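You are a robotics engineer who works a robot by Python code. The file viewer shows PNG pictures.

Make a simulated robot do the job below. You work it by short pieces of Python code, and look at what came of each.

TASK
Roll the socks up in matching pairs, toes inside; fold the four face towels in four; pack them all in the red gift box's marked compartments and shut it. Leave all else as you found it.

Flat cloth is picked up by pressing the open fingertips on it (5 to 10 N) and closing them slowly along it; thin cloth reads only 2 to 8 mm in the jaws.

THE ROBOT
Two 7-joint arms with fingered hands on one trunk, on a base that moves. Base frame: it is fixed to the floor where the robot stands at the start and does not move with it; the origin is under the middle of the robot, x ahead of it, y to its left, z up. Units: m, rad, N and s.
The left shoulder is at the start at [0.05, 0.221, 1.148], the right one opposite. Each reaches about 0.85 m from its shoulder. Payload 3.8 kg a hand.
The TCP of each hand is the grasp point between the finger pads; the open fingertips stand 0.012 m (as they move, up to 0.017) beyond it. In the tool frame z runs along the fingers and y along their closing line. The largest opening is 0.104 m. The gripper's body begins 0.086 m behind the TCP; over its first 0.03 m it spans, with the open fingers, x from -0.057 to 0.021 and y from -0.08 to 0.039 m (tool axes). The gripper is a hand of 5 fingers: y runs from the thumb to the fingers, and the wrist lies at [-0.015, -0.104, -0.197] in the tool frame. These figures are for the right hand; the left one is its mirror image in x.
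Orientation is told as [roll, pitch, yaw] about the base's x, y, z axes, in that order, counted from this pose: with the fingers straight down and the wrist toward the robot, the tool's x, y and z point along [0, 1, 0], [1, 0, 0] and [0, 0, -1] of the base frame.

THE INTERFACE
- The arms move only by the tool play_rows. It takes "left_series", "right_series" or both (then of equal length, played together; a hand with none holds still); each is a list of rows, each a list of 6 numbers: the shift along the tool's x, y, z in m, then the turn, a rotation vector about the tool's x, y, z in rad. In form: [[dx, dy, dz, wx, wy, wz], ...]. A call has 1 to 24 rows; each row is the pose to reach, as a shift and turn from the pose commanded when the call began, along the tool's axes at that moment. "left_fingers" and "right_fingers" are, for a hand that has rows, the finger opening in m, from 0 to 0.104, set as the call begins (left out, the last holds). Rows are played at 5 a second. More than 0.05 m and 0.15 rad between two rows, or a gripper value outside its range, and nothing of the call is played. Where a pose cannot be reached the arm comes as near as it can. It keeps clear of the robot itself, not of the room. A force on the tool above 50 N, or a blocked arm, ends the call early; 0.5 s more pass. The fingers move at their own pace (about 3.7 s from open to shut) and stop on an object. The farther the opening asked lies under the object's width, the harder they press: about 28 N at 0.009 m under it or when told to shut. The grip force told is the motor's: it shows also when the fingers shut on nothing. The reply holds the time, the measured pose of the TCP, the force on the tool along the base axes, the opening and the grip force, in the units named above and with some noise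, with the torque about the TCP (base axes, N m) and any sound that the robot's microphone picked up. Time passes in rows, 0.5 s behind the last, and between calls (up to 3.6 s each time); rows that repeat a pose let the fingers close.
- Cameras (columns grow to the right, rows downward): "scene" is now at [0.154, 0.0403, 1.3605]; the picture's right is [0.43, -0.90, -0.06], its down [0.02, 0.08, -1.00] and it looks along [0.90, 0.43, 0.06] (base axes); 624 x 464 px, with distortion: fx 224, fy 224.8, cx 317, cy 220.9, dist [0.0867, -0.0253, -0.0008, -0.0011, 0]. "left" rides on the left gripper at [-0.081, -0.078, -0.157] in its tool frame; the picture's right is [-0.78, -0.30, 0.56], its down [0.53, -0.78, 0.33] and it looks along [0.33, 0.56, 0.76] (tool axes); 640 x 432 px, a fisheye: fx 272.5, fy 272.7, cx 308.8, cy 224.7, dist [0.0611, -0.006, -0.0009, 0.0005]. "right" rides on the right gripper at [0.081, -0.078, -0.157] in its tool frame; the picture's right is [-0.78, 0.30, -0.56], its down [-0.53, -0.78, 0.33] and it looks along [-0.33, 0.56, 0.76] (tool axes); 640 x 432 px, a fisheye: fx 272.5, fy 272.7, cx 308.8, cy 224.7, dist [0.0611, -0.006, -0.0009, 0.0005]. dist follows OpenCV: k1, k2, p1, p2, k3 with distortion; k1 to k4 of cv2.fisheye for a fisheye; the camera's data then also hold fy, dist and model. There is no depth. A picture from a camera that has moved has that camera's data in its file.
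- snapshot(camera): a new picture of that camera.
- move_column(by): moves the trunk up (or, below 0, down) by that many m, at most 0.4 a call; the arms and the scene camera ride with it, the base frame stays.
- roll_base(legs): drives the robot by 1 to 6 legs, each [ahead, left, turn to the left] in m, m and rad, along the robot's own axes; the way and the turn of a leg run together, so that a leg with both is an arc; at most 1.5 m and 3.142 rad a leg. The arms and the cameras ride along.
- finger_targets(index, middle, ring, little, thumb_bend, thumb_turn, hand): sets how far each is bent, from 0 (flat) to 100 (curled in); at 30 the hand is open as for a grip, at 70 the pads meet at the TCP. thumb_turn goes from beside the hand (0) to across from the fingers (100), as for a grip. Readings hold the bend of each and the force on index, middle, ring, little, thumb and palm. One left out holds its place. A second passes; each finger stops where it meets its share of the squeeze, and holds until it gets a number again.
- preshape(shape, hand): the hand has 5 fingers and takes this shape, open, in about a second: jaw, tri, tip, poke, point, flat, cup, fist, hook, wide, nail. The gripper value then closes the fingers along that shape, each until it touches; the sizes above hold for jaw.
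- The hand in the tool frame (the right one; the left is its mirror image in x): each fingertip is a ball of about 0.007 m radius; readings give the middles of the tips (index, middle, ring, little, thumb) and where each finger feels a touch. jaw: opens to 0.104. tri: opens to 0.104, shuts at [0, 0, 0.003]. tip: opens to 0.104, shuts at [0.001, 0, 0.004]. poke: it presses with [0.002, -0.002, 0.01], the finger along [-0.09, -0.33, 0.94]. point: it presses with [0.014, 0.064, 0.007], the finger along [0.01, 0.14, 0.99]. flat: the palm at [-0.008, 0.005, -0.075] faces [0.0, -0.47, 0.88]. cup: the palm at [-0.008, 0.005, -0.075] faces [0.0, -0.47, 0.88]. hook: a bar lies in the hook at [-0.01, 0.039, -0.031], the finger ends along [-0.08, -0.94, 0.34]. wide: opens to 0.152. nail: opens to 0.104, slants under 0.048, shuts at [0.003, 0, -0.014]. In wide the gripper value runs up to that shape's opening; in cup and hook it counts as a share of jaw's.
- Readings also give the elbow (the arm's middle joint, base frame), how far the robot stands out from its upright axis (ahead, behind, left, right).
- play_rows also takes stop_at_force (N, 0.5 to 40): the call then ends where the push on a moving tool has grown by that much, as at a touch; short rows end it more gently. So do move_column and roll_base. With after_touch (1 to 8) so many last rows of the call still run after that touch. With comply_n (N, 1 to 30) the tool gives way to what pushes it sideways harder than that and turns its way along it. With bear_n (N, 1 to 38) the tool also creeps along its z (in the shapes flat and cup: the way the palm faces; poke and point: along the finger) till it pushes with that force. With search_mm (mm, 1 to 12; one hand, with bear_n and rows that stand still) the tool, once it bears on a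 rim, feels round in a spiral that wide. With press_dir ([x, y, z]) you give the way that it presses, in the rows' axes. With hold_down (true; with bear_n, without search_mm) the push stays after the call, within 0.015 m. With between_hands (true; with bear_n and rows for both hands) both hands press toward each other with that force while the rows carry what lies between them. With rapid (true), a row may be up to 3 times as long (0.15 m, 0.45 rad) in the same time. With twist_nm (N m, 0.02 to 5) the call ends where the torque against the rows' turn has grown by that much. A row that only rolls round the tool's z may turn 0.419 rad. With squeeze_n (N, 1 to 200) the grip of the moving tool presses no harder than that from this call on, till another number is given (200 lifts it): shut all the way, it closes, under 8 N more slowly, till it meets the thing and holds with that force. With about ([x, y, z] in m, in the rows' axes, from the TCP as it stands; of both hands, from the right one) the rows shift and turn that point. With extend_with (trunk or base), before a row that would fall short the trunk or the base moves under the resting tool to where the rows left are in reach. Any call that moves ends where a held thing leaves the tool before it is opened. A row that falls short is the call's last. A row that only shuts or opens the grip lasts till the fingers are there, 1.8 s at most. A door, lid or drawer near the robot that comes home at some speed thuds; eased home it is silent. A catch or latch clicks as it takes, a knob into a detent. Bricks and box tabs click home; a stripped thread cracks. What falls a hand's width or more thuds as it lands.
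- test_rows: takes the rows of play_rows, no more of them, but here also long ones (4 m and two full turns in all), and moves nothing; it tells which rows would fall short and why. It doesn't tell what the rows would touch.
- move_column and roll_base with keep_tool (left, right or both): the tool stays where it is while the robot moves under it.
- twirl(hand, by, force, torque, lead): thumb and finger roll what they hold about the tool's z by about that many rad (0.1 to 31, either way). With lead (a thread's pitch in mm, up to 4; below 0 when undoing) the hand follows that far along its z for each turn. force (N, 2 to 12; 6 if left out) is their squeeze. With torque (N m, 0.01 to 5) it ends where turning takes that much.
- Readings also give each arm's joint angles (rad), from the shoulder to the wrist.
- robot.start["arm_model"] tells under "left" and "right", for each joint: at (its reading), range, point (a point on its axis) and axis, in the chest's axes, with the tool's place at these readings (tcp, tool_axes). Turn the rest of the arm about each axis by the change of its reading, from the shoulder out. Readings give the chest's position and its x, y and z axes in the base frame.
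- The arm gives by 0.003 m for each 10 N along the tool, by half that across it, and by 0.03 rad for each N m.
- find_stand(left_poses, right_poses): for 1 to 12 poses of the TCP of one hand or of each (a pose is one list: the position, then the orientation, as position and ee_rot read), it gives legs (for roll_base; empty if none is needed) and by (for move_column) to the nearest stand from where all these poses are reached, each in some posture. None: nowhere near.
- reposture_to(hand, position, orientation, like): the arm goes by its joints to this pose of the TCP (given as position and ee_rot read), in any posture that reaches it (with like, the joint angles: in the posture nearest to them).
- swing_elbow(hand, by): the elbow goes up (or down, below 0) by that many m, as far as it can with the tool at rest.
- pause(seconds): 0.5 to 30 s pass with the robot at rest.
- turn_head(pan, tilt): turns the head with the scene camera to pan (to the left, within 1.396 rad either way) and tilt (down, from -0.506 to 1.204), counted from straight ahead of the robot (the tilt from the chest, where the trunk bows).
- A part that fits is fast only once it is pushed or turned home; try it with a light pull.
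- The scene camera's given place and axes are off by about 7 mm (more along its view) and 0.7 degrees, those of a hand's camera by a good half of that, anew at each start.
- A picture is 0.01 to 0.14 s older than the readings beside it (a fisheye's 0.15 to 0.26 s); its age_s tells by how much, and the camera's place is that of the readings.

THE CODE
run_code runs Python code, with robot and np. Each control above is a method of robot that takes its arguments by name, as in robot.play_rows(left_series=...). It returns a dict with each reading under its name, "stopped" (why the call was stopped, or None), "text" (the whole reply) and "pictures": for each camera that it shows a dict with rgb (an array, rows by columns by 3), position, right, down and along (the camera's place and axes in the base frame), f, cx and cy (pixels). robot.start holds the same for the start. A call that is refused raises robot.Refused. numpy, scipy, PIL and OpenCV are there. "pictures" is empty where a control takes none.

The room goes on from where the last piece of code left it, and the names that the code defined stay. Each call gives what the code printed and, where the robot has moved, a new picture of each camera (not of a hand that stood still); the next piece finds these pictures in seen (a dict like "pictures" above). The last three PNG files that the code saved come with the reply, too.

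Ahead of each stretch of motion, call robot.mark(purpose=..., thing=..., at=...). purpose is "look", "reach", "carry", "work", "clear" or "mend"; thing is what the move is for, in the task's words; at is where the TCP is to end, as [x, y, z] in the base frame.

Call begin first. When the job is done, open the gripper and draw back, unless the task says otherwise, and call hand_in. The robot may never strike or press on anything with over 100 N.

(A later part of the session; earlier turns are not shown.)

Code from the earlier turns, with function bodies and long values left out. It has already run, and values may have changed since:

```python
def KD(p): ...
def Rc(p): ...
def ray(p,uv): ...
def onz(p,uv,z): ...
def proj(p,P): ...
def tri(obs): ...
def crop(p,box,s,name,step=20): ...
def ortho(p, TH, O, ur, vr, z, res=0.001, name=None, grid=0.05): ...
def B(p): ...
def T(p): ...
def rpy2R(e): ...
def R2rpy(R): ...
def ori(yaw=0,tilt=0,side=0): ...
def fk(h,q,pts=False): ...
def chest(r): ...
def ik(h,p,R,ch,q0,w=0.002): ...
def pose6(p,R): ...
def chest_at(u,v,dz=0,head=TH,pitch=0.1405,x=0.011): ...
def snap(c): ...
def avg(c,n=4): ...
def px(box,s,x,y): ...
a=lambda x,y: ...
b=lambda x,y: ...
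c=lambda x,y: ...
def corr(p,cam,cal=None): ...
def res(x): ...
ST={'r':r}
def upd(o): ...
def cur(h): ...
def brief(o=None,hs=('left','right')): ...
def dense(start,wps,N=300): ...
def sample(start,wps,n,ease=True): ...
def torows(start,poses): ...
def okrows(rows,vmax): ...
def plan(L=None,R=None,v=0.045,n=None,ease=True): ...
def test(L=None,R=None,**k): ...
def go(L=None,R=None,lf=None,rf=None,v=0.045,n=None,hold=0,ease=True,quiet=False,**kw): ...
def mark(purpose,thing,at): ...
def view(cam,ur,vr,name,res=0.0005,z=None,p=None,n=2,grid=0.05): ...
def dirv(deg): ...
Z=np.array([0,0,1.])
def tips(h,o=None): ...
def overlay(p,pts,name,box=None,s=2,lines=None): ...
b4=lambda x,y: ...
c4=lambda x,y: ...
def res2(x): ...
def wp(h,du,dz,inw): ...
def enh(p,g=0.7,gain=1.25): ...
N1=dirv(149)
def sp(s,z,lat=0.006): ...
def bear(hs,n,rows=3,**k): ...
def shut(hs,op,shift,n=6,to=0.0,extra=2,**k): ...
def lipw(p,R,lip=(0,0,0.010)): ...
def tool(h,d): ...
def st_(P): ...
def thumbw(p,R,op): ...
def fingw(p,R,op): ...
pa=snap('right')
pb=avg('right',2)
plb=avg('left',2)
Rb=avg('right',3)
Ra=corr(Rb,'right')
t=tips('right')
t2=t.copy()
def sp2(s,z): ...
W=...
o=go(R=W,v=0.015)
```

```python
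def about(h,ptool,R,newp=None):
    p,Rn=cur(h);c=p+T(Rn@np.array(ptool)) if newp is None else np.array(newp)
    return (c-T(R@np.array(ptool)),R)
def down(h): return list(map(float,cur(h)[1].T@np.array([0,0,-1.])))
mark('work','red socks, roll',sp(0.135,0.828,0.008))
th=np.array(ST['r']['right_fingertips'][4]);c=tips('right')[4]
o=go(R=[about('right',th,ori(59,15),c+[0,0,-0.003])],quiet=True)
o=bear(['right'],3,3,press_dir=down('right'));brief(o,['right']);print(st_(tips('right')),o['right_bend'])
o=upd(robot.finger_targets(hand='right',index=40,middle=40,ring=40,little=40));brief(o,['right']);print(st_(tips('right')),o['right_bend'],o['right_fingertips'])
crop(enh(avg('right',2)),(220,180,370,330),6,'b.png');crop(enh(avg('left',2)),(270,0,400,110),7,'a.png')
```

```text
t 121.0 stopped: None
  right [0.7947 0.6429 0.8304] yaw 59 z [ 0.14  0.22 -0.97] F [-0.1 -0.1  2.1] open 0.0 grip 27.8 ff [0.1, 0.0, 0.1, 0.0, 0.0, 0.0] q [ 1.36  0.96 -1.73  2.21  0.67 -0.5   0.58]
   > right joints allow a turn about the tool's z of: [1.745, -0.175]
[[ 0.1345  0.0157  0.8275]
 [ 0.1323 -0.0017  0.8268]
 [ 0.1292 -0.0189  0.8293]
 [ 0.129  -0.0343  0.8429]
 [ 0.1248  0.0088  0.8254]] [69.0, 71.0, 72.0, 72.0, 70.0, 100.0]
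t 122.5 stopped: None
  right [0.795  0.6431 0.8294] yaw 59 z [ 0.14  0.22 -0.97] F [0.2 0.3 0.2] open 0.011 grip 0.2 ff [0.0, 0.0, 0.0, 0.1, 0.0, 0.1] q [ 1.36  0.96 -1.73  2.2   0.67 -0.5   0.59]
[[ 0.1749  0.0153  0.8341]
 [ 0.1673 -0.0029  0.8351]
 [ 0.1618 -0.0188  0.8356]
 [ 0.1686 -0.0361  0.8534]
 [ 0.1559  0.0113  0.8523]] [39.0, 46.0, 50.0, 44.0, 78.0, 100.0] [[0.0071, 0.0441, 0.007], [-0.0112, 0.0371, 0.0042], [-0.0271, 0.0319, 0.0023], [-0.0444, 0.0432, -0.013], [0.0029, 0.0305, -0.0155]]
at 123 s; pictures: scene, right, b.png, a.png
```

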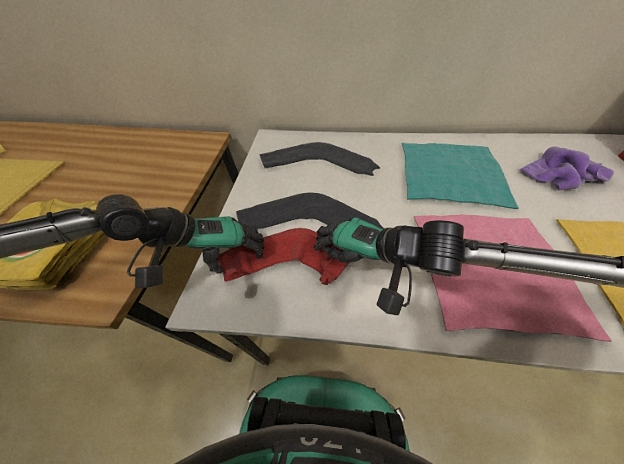

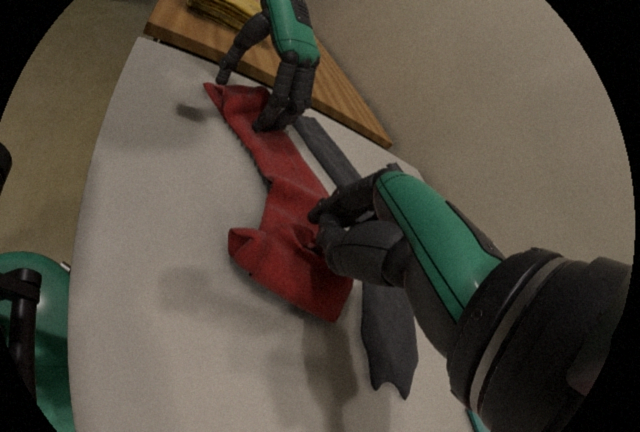

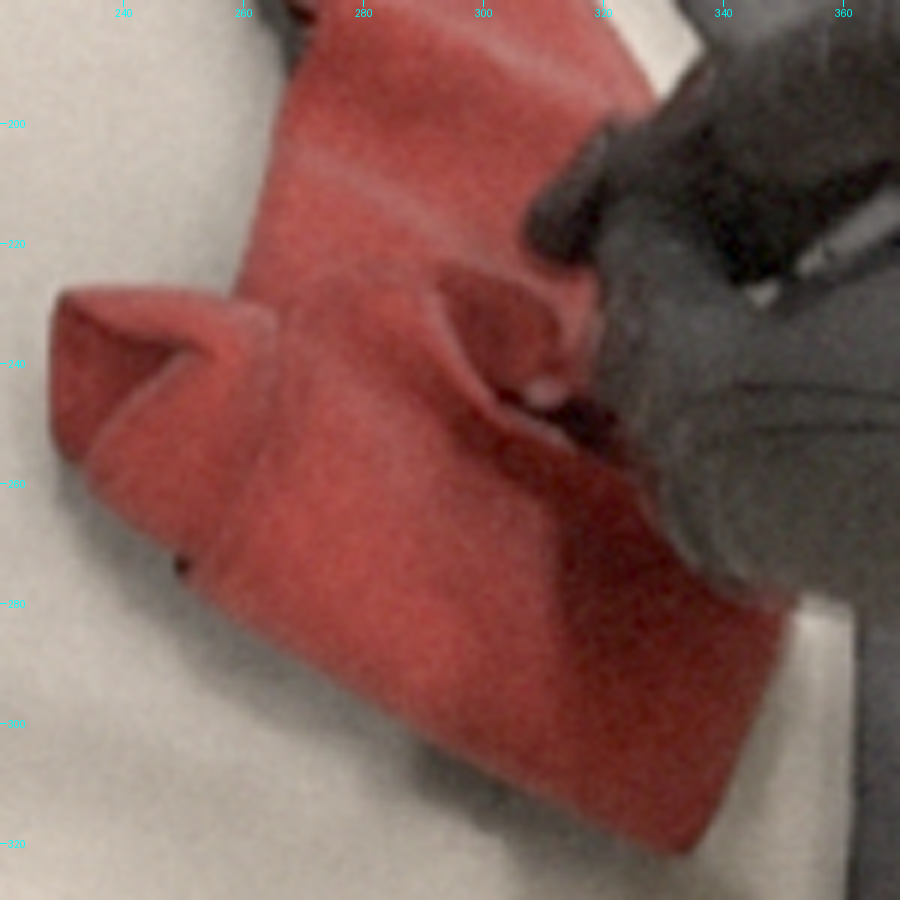

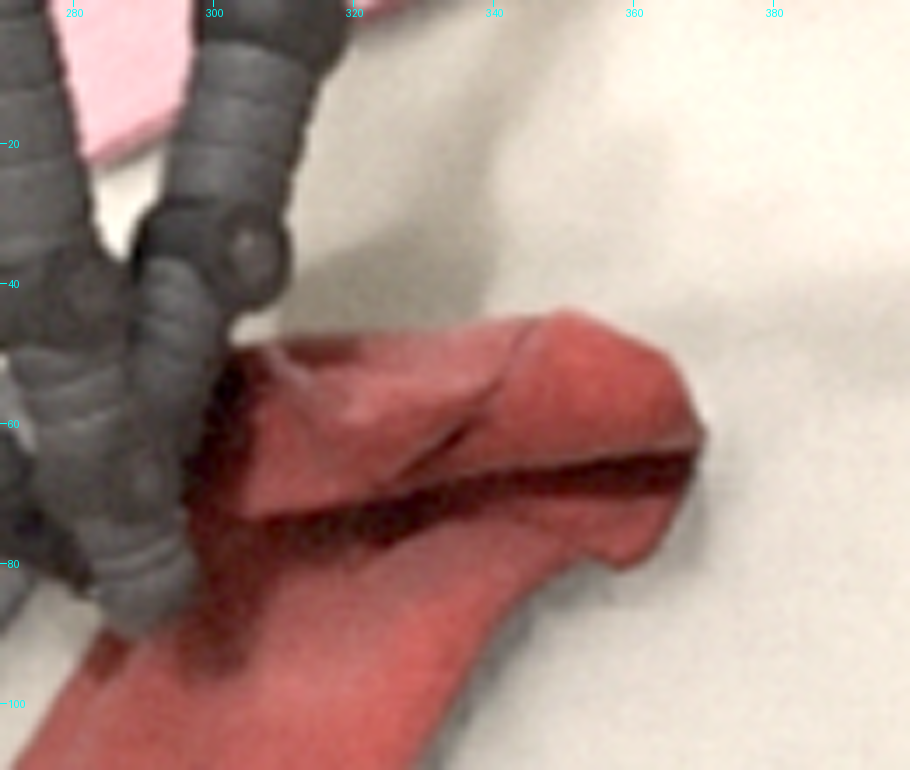

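```python
La=corr(avg('left',3),'left');Ra=corr(avg('right',3),'right');Sa=corr(avg('scene',3),'scene')
for a_,b_ in (((705,440),(55,295)),((395,480),(285,315)),((245,515),(440,272)),((265,345),(545,392))):
    X,e=tri([(La,px((270,0),7,*a_)),(Ra,px((220,180),6,*b_))]);print(st_(T(X)),e)
pts=np.array([sp(s_,0.825,l_) for s_ in (0.11,0.125,0.14,0.155) for l_ in (0.01,0.025,0.04,0.055)])
overlay(enh(Ra),pts,'b.png',(220,180,370,330),6);overlay(enh(La),pts,'a.png',(270,0,400,110),7);overlay(enh(Sa),pts,'c.png',(290,215,390,300),8)
```

```text
[[0.1285 0.0737 0.8152]] [0.0038, 0.0038]
[[0.1461 0.0423 0.8221]] [0.0032, 0.0032]
[[0.1605 0.0273 0.8294]] [0.0026, 0.0026]
[[0.1367 0.0179 0.841 ]] [0.0003, 0.0003]
at 123 s; pictures: b.png, a.png, c.png
```

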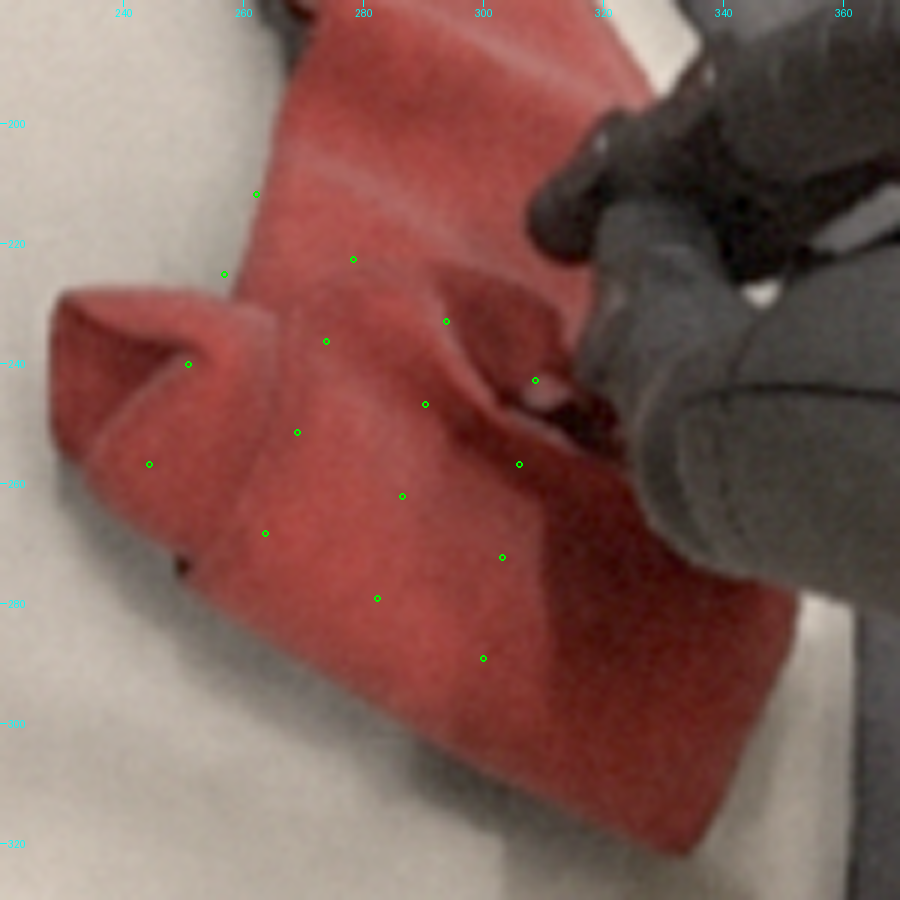

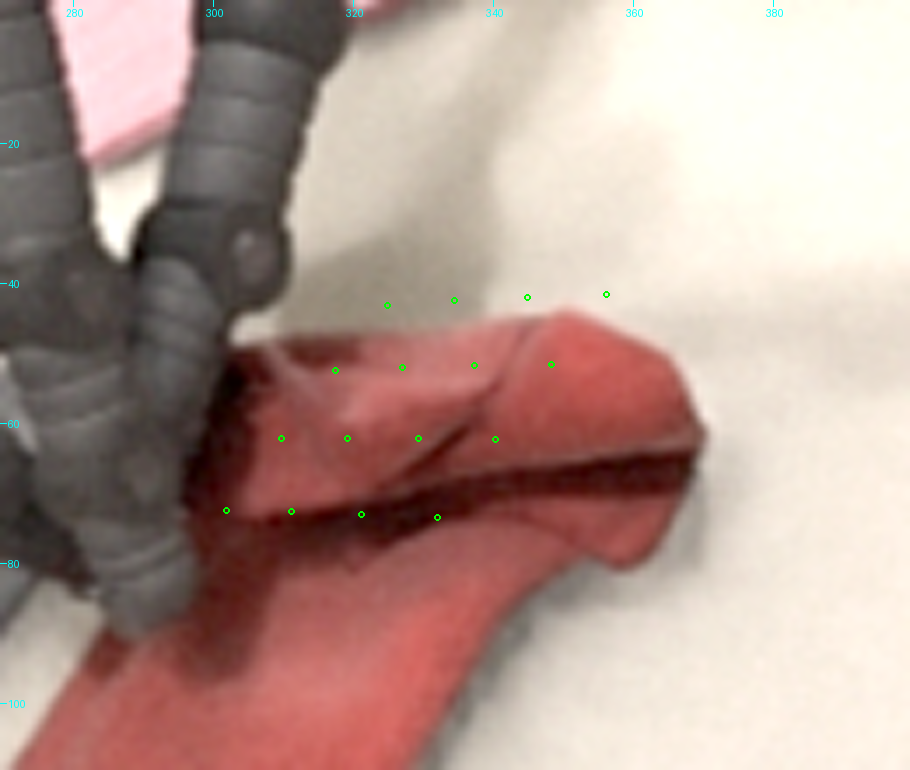

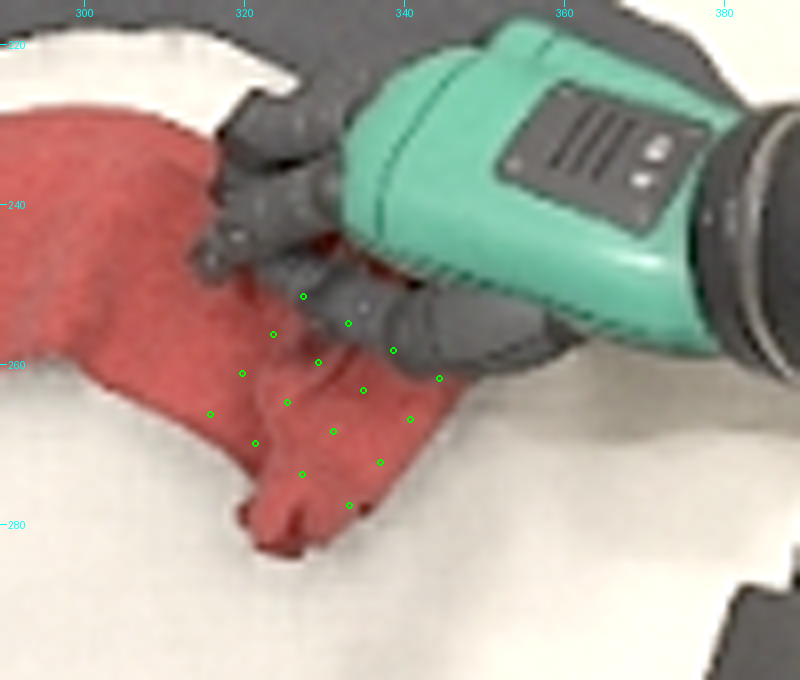

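```python
PTL=np.array([-0.014,0.064,0.0])   # centre of the left pointing tip
def ptw(p,R): return (np.array(p)-T(R@PTL),R)
RL=ori(-52,18)
tgt=sp(0.135,0.832,0.037)
pL,_=cur('left')
W=[(pL+Z*0.03,None),ptw(tgt+[-0.04,0.09,0.05],RL)]
_=test(L=W+[ptw(tgt+[-0.005,0.005,0.02],RL),ptw(tgt-Z*0.01,RL)])
mark('reach','red socks, roll',ptw(tgt,RL)[0])
o=go(L=W,v=0.03)
o=upd(robot.preshape(shape='point',hand='left'));brief(o,['left']);print(o['left_fingertips'],o['left_bend'])
print(st_(tips('left')))
```

```text
9 rows: left hand would fall short: row 4, 5, 6 (row 4: joint 4 at its end (1 is at the shoulder); short by 0.009 m and 0.017 rad; another posture of the arm reaches the last pose; with extend_with the robot looks for a place from which the rows are in reach)
left fingertips at the last pose, as now bent (base frame): [[0.264, 0.992, 0.81], [0.269, 1.009, 0.809], [0.273, 1.025, 0.813], [0.275, 1.039, 0.826], [0.187, 1.024, 0.784]]
t 124.5 stopped: None
  left [0.7278 0.8261 0.859 ] yaw -54 z [ 0.16 -0.2  -0.97] F [ 0.1  0.1 -0.2] open 0.0728 grip 0.1 ff [0.0, 0.0, 0.0, 0.0, 0.1, 0.0] q [ 1.1   1.73 -1.52  2.51  1.33 -0.28 -0.2 ]
   > left hand out of reach, approached as far as the arm can: row 6 (row 6: joint 4 at its end (1 is at the shoulder); short by 0.018 m and 0.035 rad)
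   > left joints allow a turn about the tool's z of: [0.0, 0.0]
t 126.0 stopped: None
  left [0.7277 0.8261 0.859 ] yaw -54 z [ 0.15 -0.2  -0.97] F [-0.1  0.2  0.1] open 0.0 grip 0.1 ff [0.1, 0.0, 0.0, 0.0, 0.0, 0.1] q [ 1.1   1.73 -1.52  2.51  1.33 -0.29 -0.2 ]
[[-0.0142, 0.0636, -0.002], [0.01, -0.0085, -0.053], [0.0249, -0.0115, -0.0574], [0.0376, -0.0103, -0.0601], [-0.0194, 0.033, -0.0272]] [28.0, 97.0, 97.0, 95.0, 97.0, 56.0]
[[0.216  0.1094 0.8768]
 [0.2699 0.1764 0.9082]
 [0.2852 0.1744 0.9118]
 [0.2967 0.1691 0.9148]
 [0.2249 0.1446 0.8935]]
at 126 s; pictures: scene, left
```

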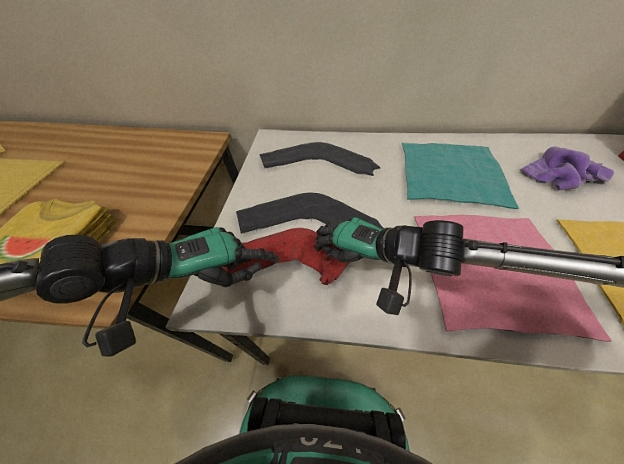

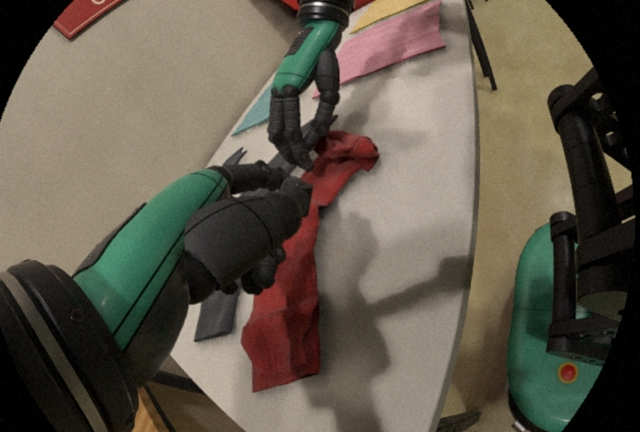

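```python
def sgo(L=None,R=None,**k):
    rows=plan(L,R,k.get('v',0.045));n=len(next(iter(rows.values())));idx=np.unique(np.linspace(0,n-1,min(n,24)).round().astype(int))
    t=robot.test_rows(**{h+'_series':[x[i] for i in idx] for h,x in rows.items()})['text']
    if 'every row is in reach' not in t: raise RuntimeError(t)
    return go(L,R,**k)
PTL=np.array([-0.0142,0.0636,-0.002]);RL=ori(-54,12)
tgt=sp(0.134,0.845,0.038)
mark('reach','red socks, roll',ptw(tgt-Z*0.02,RL)[0])
o=sgo(L=[ptw(tgt+[-0.012,0.02,0.018],RL),ptw(tgt,RL)],v=0.025);print(st_(tips('left')))
crop(enh(avg('right',2)),(160,130,370,330),5,'b.png');crop(enh(avg('scene',2)),(230,190,400,310),6,'c.png')
```

```text
Traceback (most recent call last):
  File "code48", line 10, in <module>
    o=sgo(L=[ptw(tgt+[-0.012,0.02,0.018],RL),ptw(tgt,RL)],v=0.025);print(st_(tips('left')))
  File "code48", line 5, in sgo
    if 'every row is in reach' not in t: raise RuntimeError(t)
                                         ^^^^^^^^^^^^^^^^^^^^^
RuntimeError: left hand would fall short: row 2, 3, 4 (row 2: joint 4 at its end (1 is at the shoulder); short by 0.02 m and 0.017 rad; another posture of the arm reaches the last pose; with extend_with the robot looks for a place from which the rows are in reach)
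left fingertips at the last pose, as now bent (base frame): [[0.28, 0.978, 0.844], [0.212, 1.028, 0.88], [0.213, 1.044, 0.884], [0.218, 1.055, 0.887], [0.244, 0.986, 0.863]]
at 126 s; pictures: scene
```

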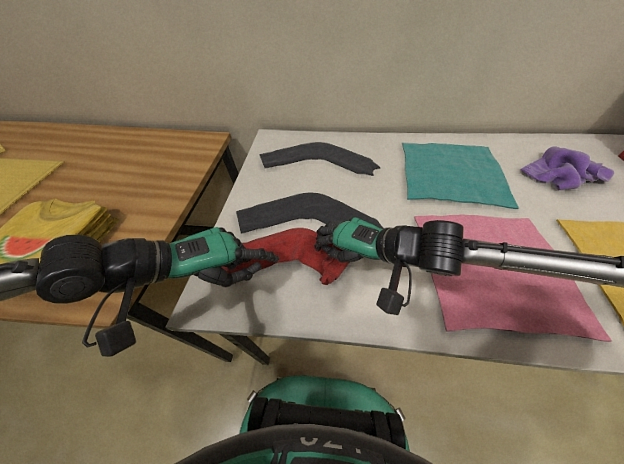

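```python
for yaw in (-62,-66,-70,-75):
    RL=ori(yaw,10)
    W=[ptw(tgt+[-0.008,0.03,0.018],RL),ptw(tgt,RL)]
    t=test(L=W+[ptw(tgt-Z*0.03,RL)],v=0.02)['text']
    if 'every row' in t: break
print(yaw)
mark('reach','red socks, roll',ptw(tgt-Z*0.02,RL)[0])
o=sgo(L=W,v=0.025);print(st_(tips('left')))
crop(enh(avg('right',2)),(160,130,370,330),5,'b.png');crop(enh(avg('scene',2)),(230,190,400,310),6,'c.png')
```

```text
10 rows: every row is in reach
left fingertips at the last pose, as now bent (base frame): [[0.279, 0.978, 0.814], [0.22, 1.037, 0.853], [0.224, 1.052, 0.857], [0.23, 1.062, 0.86], [0.246, 0.99, 0.835]]
-62
t 127.8 stopped: None
  left [0.7552 0.7222 0.8321] yaw -62 z [ 0.08 -0.16 -0.98] F [-0.1  0.2 -0.1] open 0.0 grip 0.0 ff [0.0, 0.0, 0.0, 0.0, 0.0, 0.0] q [ 1.16  1.22 -1.52  2.36  0.97 -0.57  0.19]
   > left joints allow a turn about the tool's z of: [3.665, -1.745]
[[0.1339 0.0373 0.8436]
 [0.1941 0.0924 0.8872]
 [0.2097 0.0871 0.8926]
 [0.2211 0.0838 0.8957]
 [0.1486 0.0704 0.8642]]
at 128 s; pictures: scene, left, b.png, c.png
```

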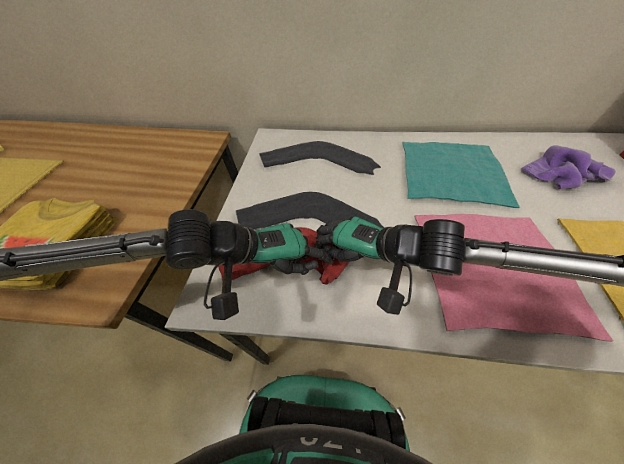

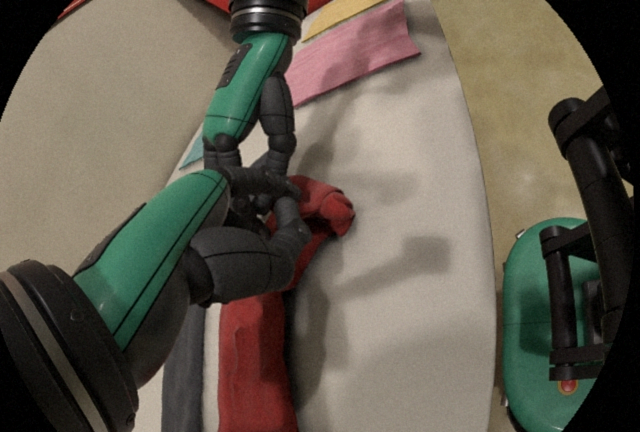

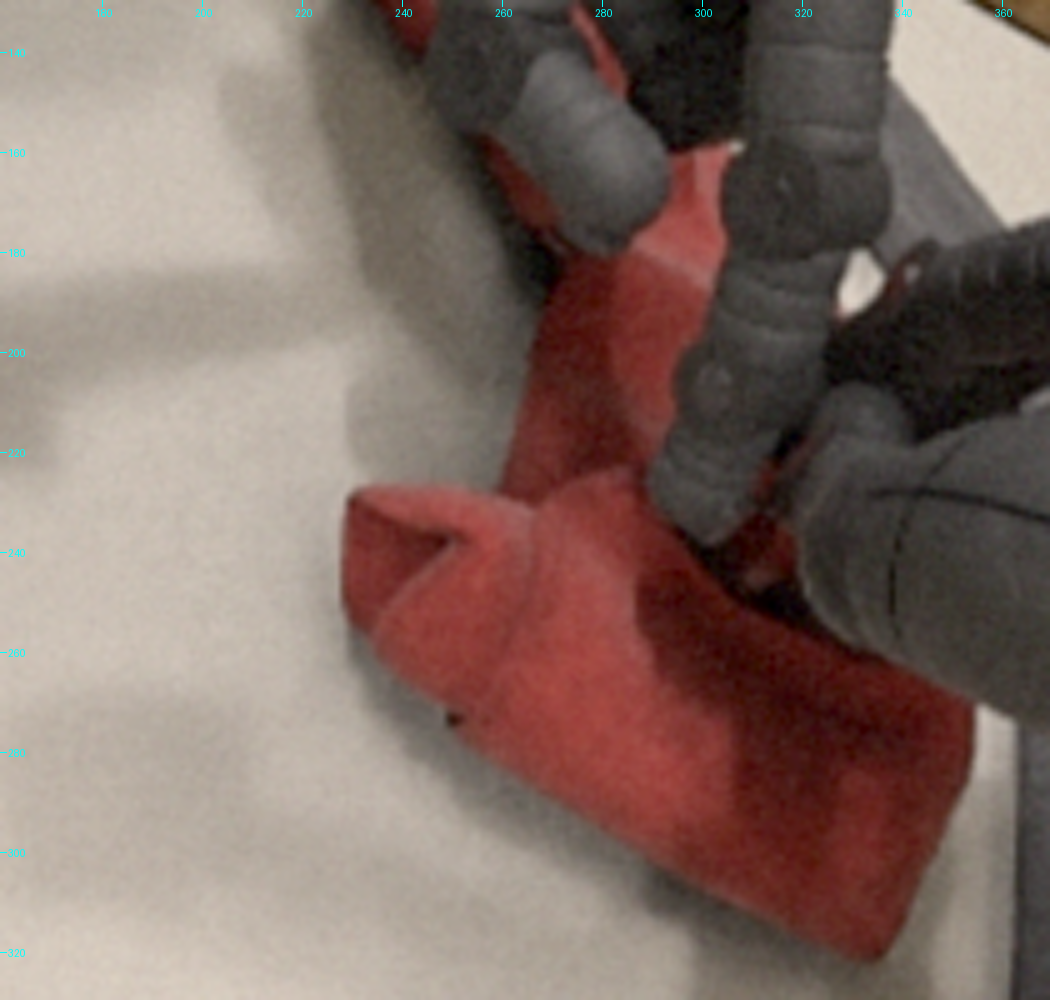

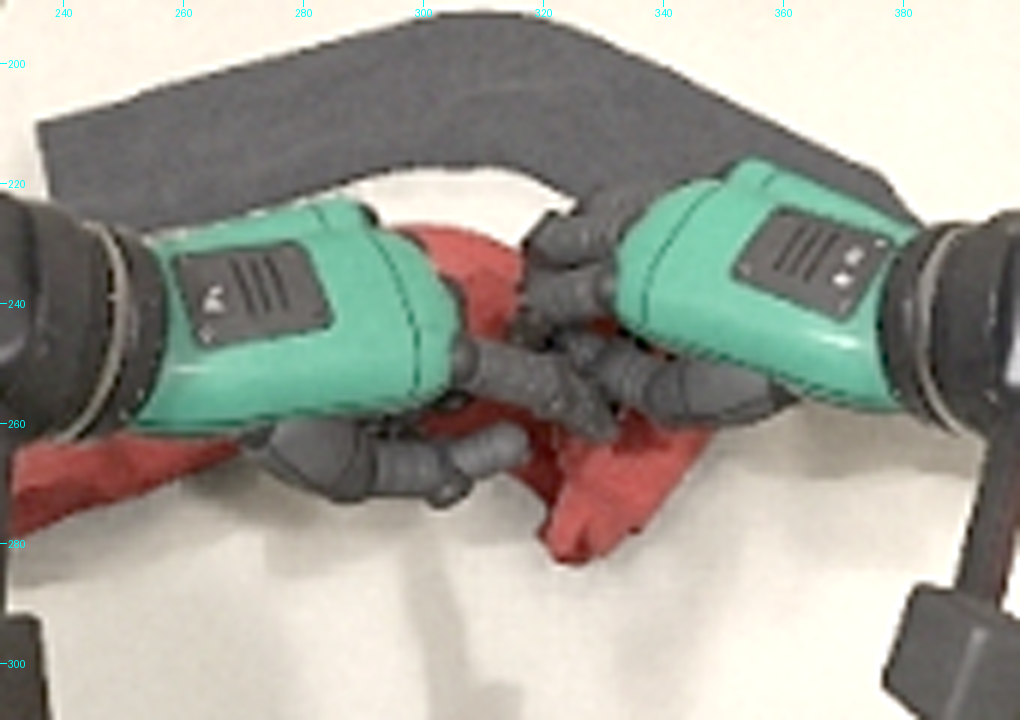

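```python
mark('work','red socks, roll',ptw(sp(0.132,0.818,0.036),RL)[0])
o=go(L=[ptw(sp(0.132,0.826,0.036),RL)],v=0.008,quiet=True)
o=bear(['left'],3,5,press_dir=down('left'),hold_down=True);brief(o,['left']);print(st_(tips('left'))[0])
mark('clear','red socks, roll',cur('right')[0]+Z*0.02)
o=go(R=[(cur('right')[0]+Z*0.012-N1*0.006,None)],rf=0.06,n=5,ease=False);print(st_(tips('right')),o['right_bend'])
crop(enh(avg('right',2)),(190,150,370,330),5,'b.png');crop(enh(avg('left',2)),(240,130,390,280),6,'a.png')
```

```text
t 130.4 stopped: None
  left [0.756  0.7208 0.8079] yaw -62 z [ 0.08 -0.16 -0.98] F [-0.2  0.1  0.5] open 0.0 grip 0.1 ff [0.0, 0.0, 0.1, 0.1, 0.1, 0.1] q [ 1.11  1.19 -1.53  2.31  0.9  -0.53  0.2 ]
   > left joints allow a turn about the tool's z of: [3.665, -1.745]
[0.1331 0.036  0.8195]
t 132.0 stopped: None
  right [0.8004 0.6402 0.841 ] yaw 59 z [ 0.14  0.22 -0.97] F [-0.2  0.1  0. ] open 0.0604 grip 0.0 ff [0.0, 0.1, 0.0, 0.1, 0.1, 0.0] q [ 1.41  0.97 -1.73  2.22  0.74 -0.5   0.55]
   > right joints allow a turn about the tool's z of: [1.745, -0.175]
[[ 0.1669  0.0078  0.8464]
 [ 0.1675 -0.0089  0.8466]
 [ 0.1671 -0.0254  0.8511]
 [ 0.1656 -0.0411  0.8633]
 [ 0.095   0.0026  0.8279]] [47.0, 47.0, 47.0, 47.0, 46.0, 100.0]
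at 132 s; pictures: scene, right, left, b.png, a.png
```

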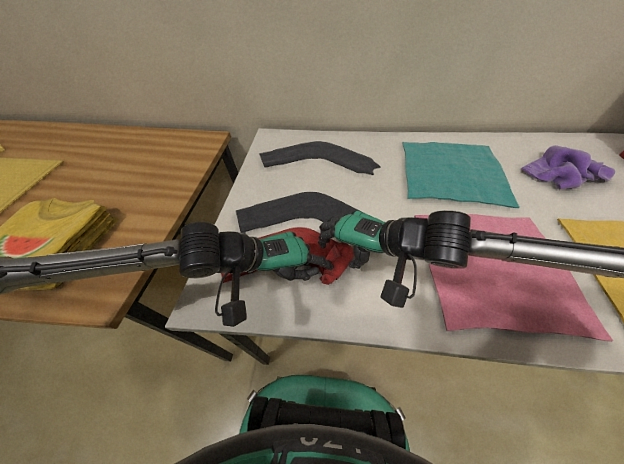

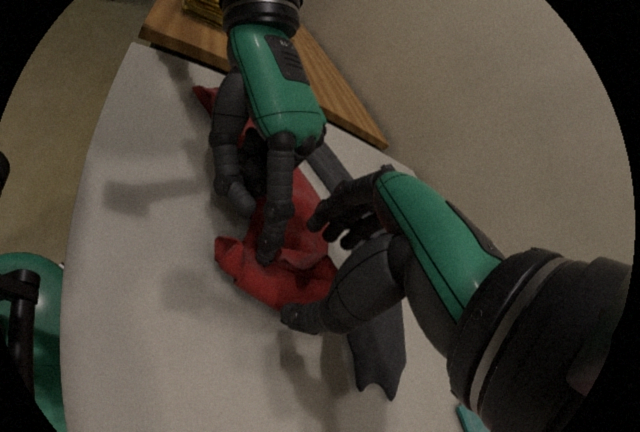

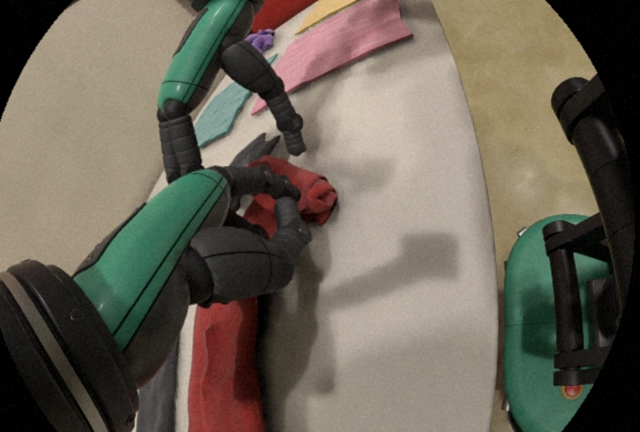

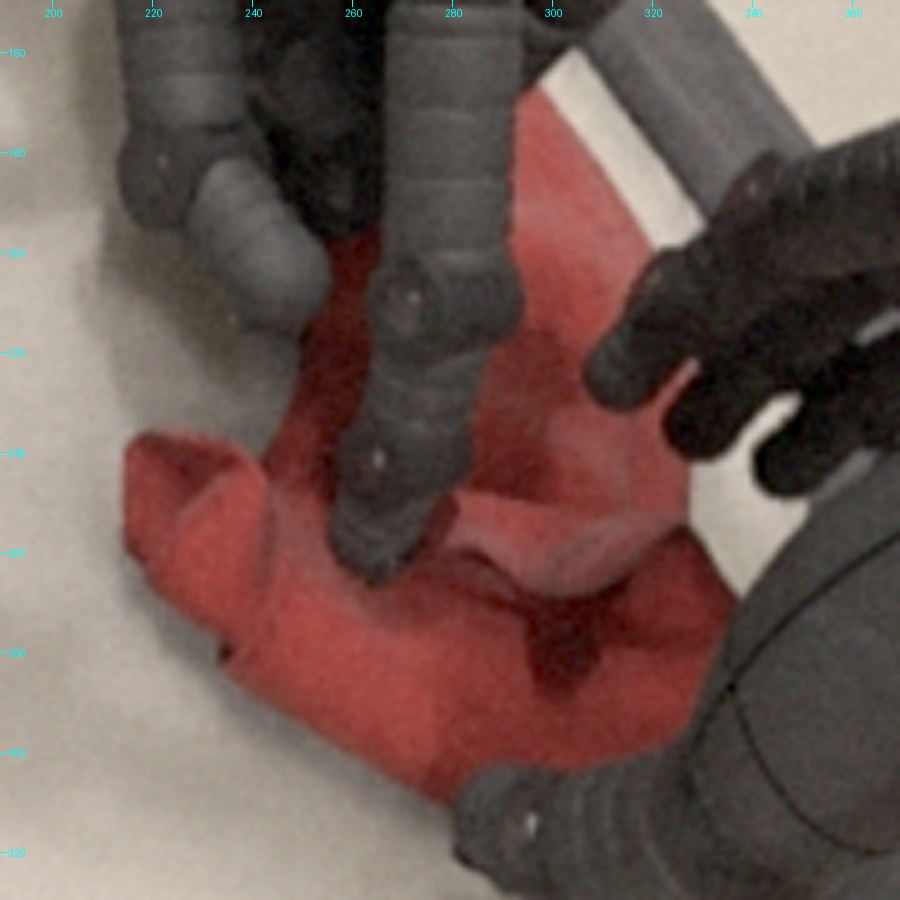

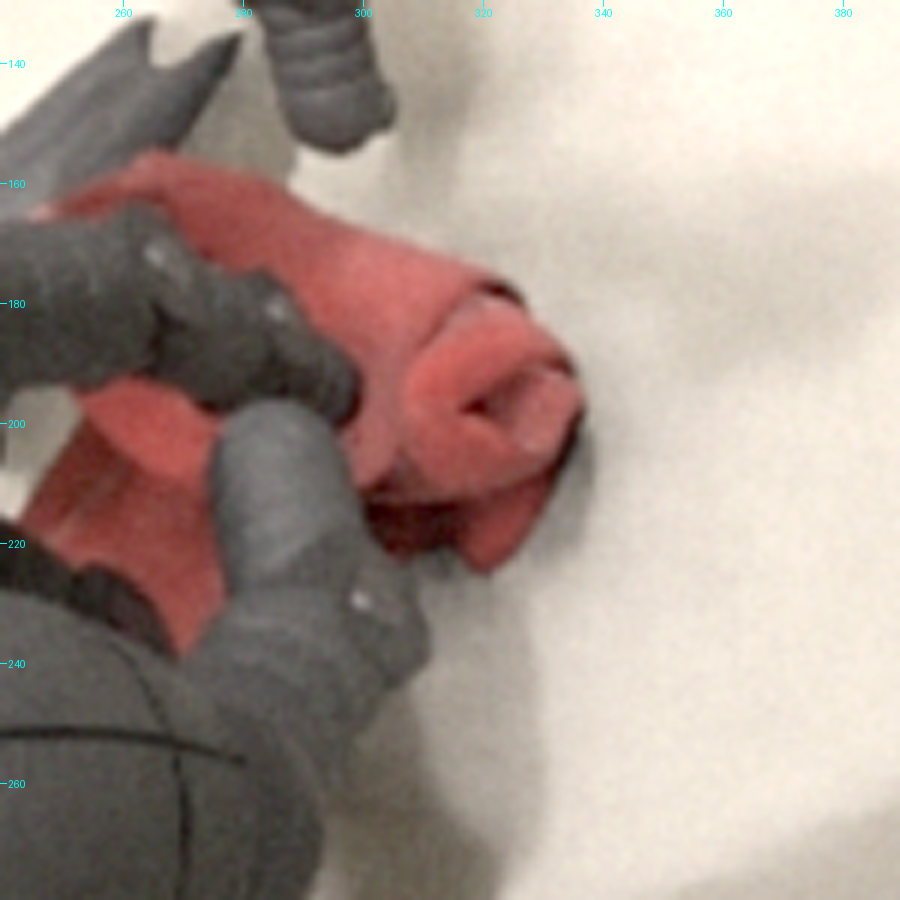

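```python
Rk=ori(59,40);LAT=-0.002
mark('reach','red socks, roll',sp(0.122,0.82,LAT))
o=sgo(R=[thumbw(sp(0.078,0.824,LAT),Rk,0.042),thumbw(sp(0.088,0.815,LAT),Rk,0.042)],rf=0.042,v=0.02,quiet=True)
o=go(R=[thumbw(sp(0.093,0.803,LAT),Rk,0.042)],v=0.004,ease=False,stop_at_force=2.5);print(st_(tips('right')))
crop(enh(avg('right',2)),(190,150,370,330),5,'b.png');crop(enh(avg('left',2)),(240,130,390,280),6,'a.png')
```

```text
t 135.0 stopped: stopped in row 4 (right hand): the force on the tool changed by as much as was asked; the commanded pose now lies on the row's line, as far along as the tool got
  right [0.7929 0.6198 0.829 ] yaw 59 z [ 0.33  0.56 -0.76] F [0.4 0.2 1.8] open 0.0412 grip 0.0 ff [0.0, 0.0, 0.0, 0.0, 1.8, 0.0] q [ 0.55  1.11 -1.11  2.15  0.12  0.03  0.72]
   > right_touch: [-, -, -, -, [0.0044, -0.0308, 0.0122]]
   > right joints allow a turn about the tool's z of: [1.571, -4.538]
   > stopped in row 4 (right hand): the force on the tool changed by as much as was asked; the commanded pose now lies on the row's line, as far along as the tool got
[[ 0.1333  0.0048  0.8442]
 [ 0.1332 -0.0127  0.8443]
 [ 0.1315 -0.0291  0.8465]
 [ 0.1249 -0.045   0.8577]
 [ 0.0901 -0.0013  0.8083]]
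at 135 s; pictures: scene, right, b.png, a.png
```

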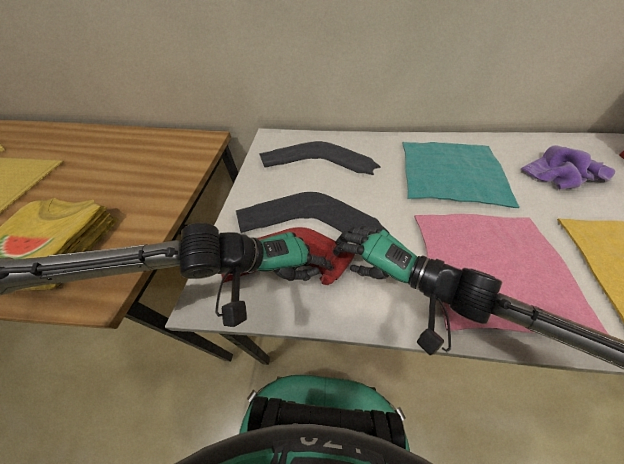

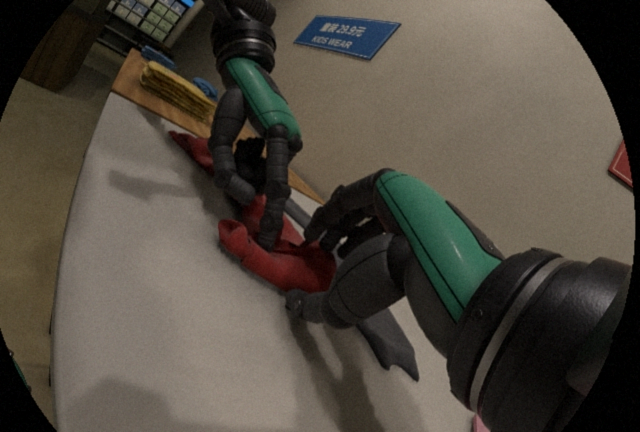

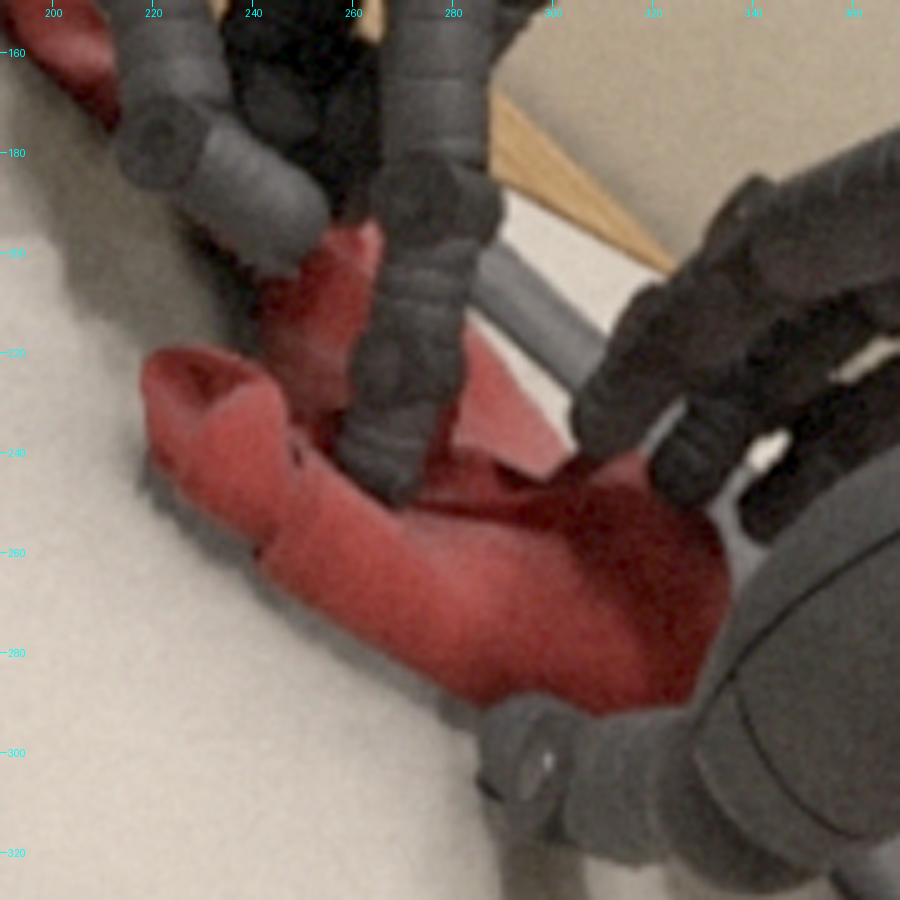

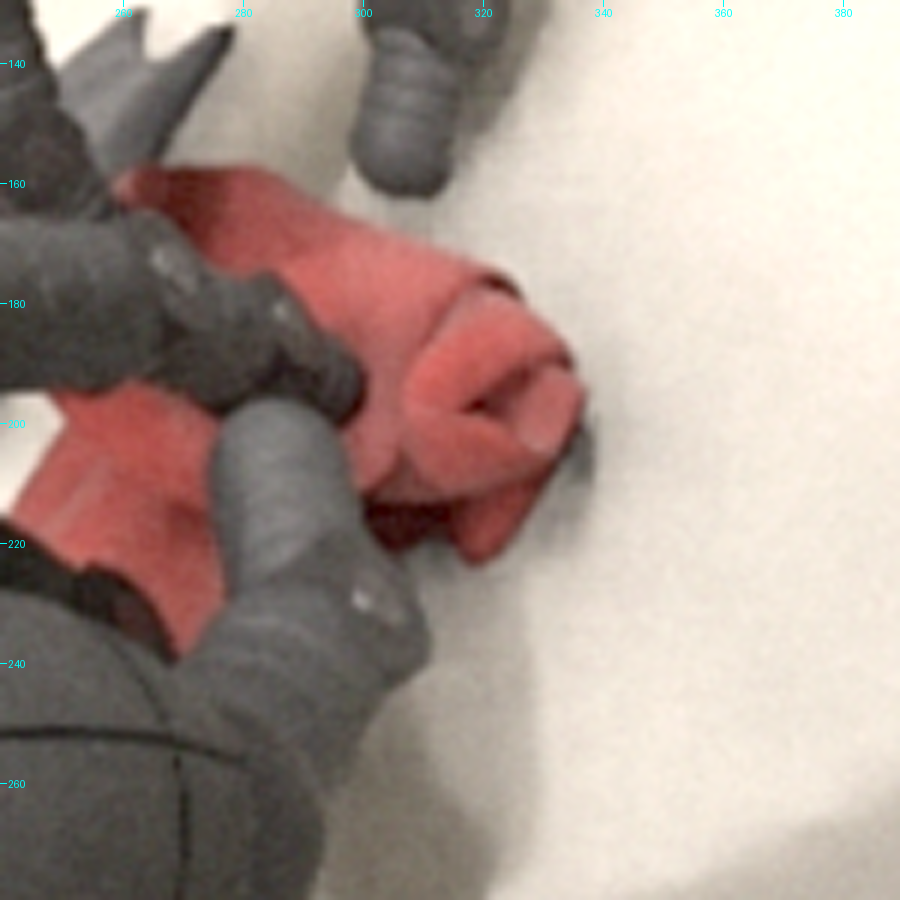

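```python
mark('work','red socks, roll',sp(0.125,0.82,LAT))
o=go(R=[thumbw(sp(0.119,0.8092,LAT),Rk,0.008)],rf=0.006,n=6,hold=1,ease=False,squeeze_n=8);print(st_(tips('right')))
pa=avg('right',2)
mark('clear','red socks, roll',cur('left')[0]+[-0.02,0.09,0.05])
pL,_=cur('left')
o=sgo(L=[(pL+[0,0.006,0.025],None),(pL+[0.0,0.11,0.04],ori(-68,5))],v=0.03)
crop(enh(pa),(190,170,370,330),5,'c.png');crop(enh(avg('right',2)),(190,170,370,330),5,'b.png');crop(enh(avg('left',2)),(260,70,400,210),6,'a.png')
```

```text
t 136.9 stopped: None
  right [0.8017 0.6337 0.8195] yaw 59 z [ 0.33  0.55 -0.77] F [-0.7 -0.7  2.1] open 0.0076 grip 5.7 ff [0.1, 0.1, 0.1, 0.1, 0.1, 0.0] q [ 0.6   1.04 -1.16  2.1   0.11  0.01  0.72]
   > right joints allow a turn about the tool's z of: [1.571, -4.712]
[[ 0.135   0.0028  0.8224]
 [ 0.1344 -0.0126  0.8229]
 [ 0.1291 -0.03    0.8236]
 [ 0.1236 -0.0452  0.8327]
 [ 0.1207 -0.0016  0.8145]]
t 139.0 stopped: None
  left [0.7558 0.8306 0.8423] yaw -68 z [ 0.03 -0.08 -1.  ] F [-0.1  0.1 -0.1] open 0.0 grip 0.0 ff [0.0, 0.0, 0.0, 0.0, 0.0, 0.0] q [ 1.22  1.51 -1.48  2.29  1.68 -0.64 -0.6 ]
   > left joints allow a turn about the tool's z of: [3.142, -0.524]
at 139 s; pictures: scene, right, left, c.png, b.png, a.png
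```

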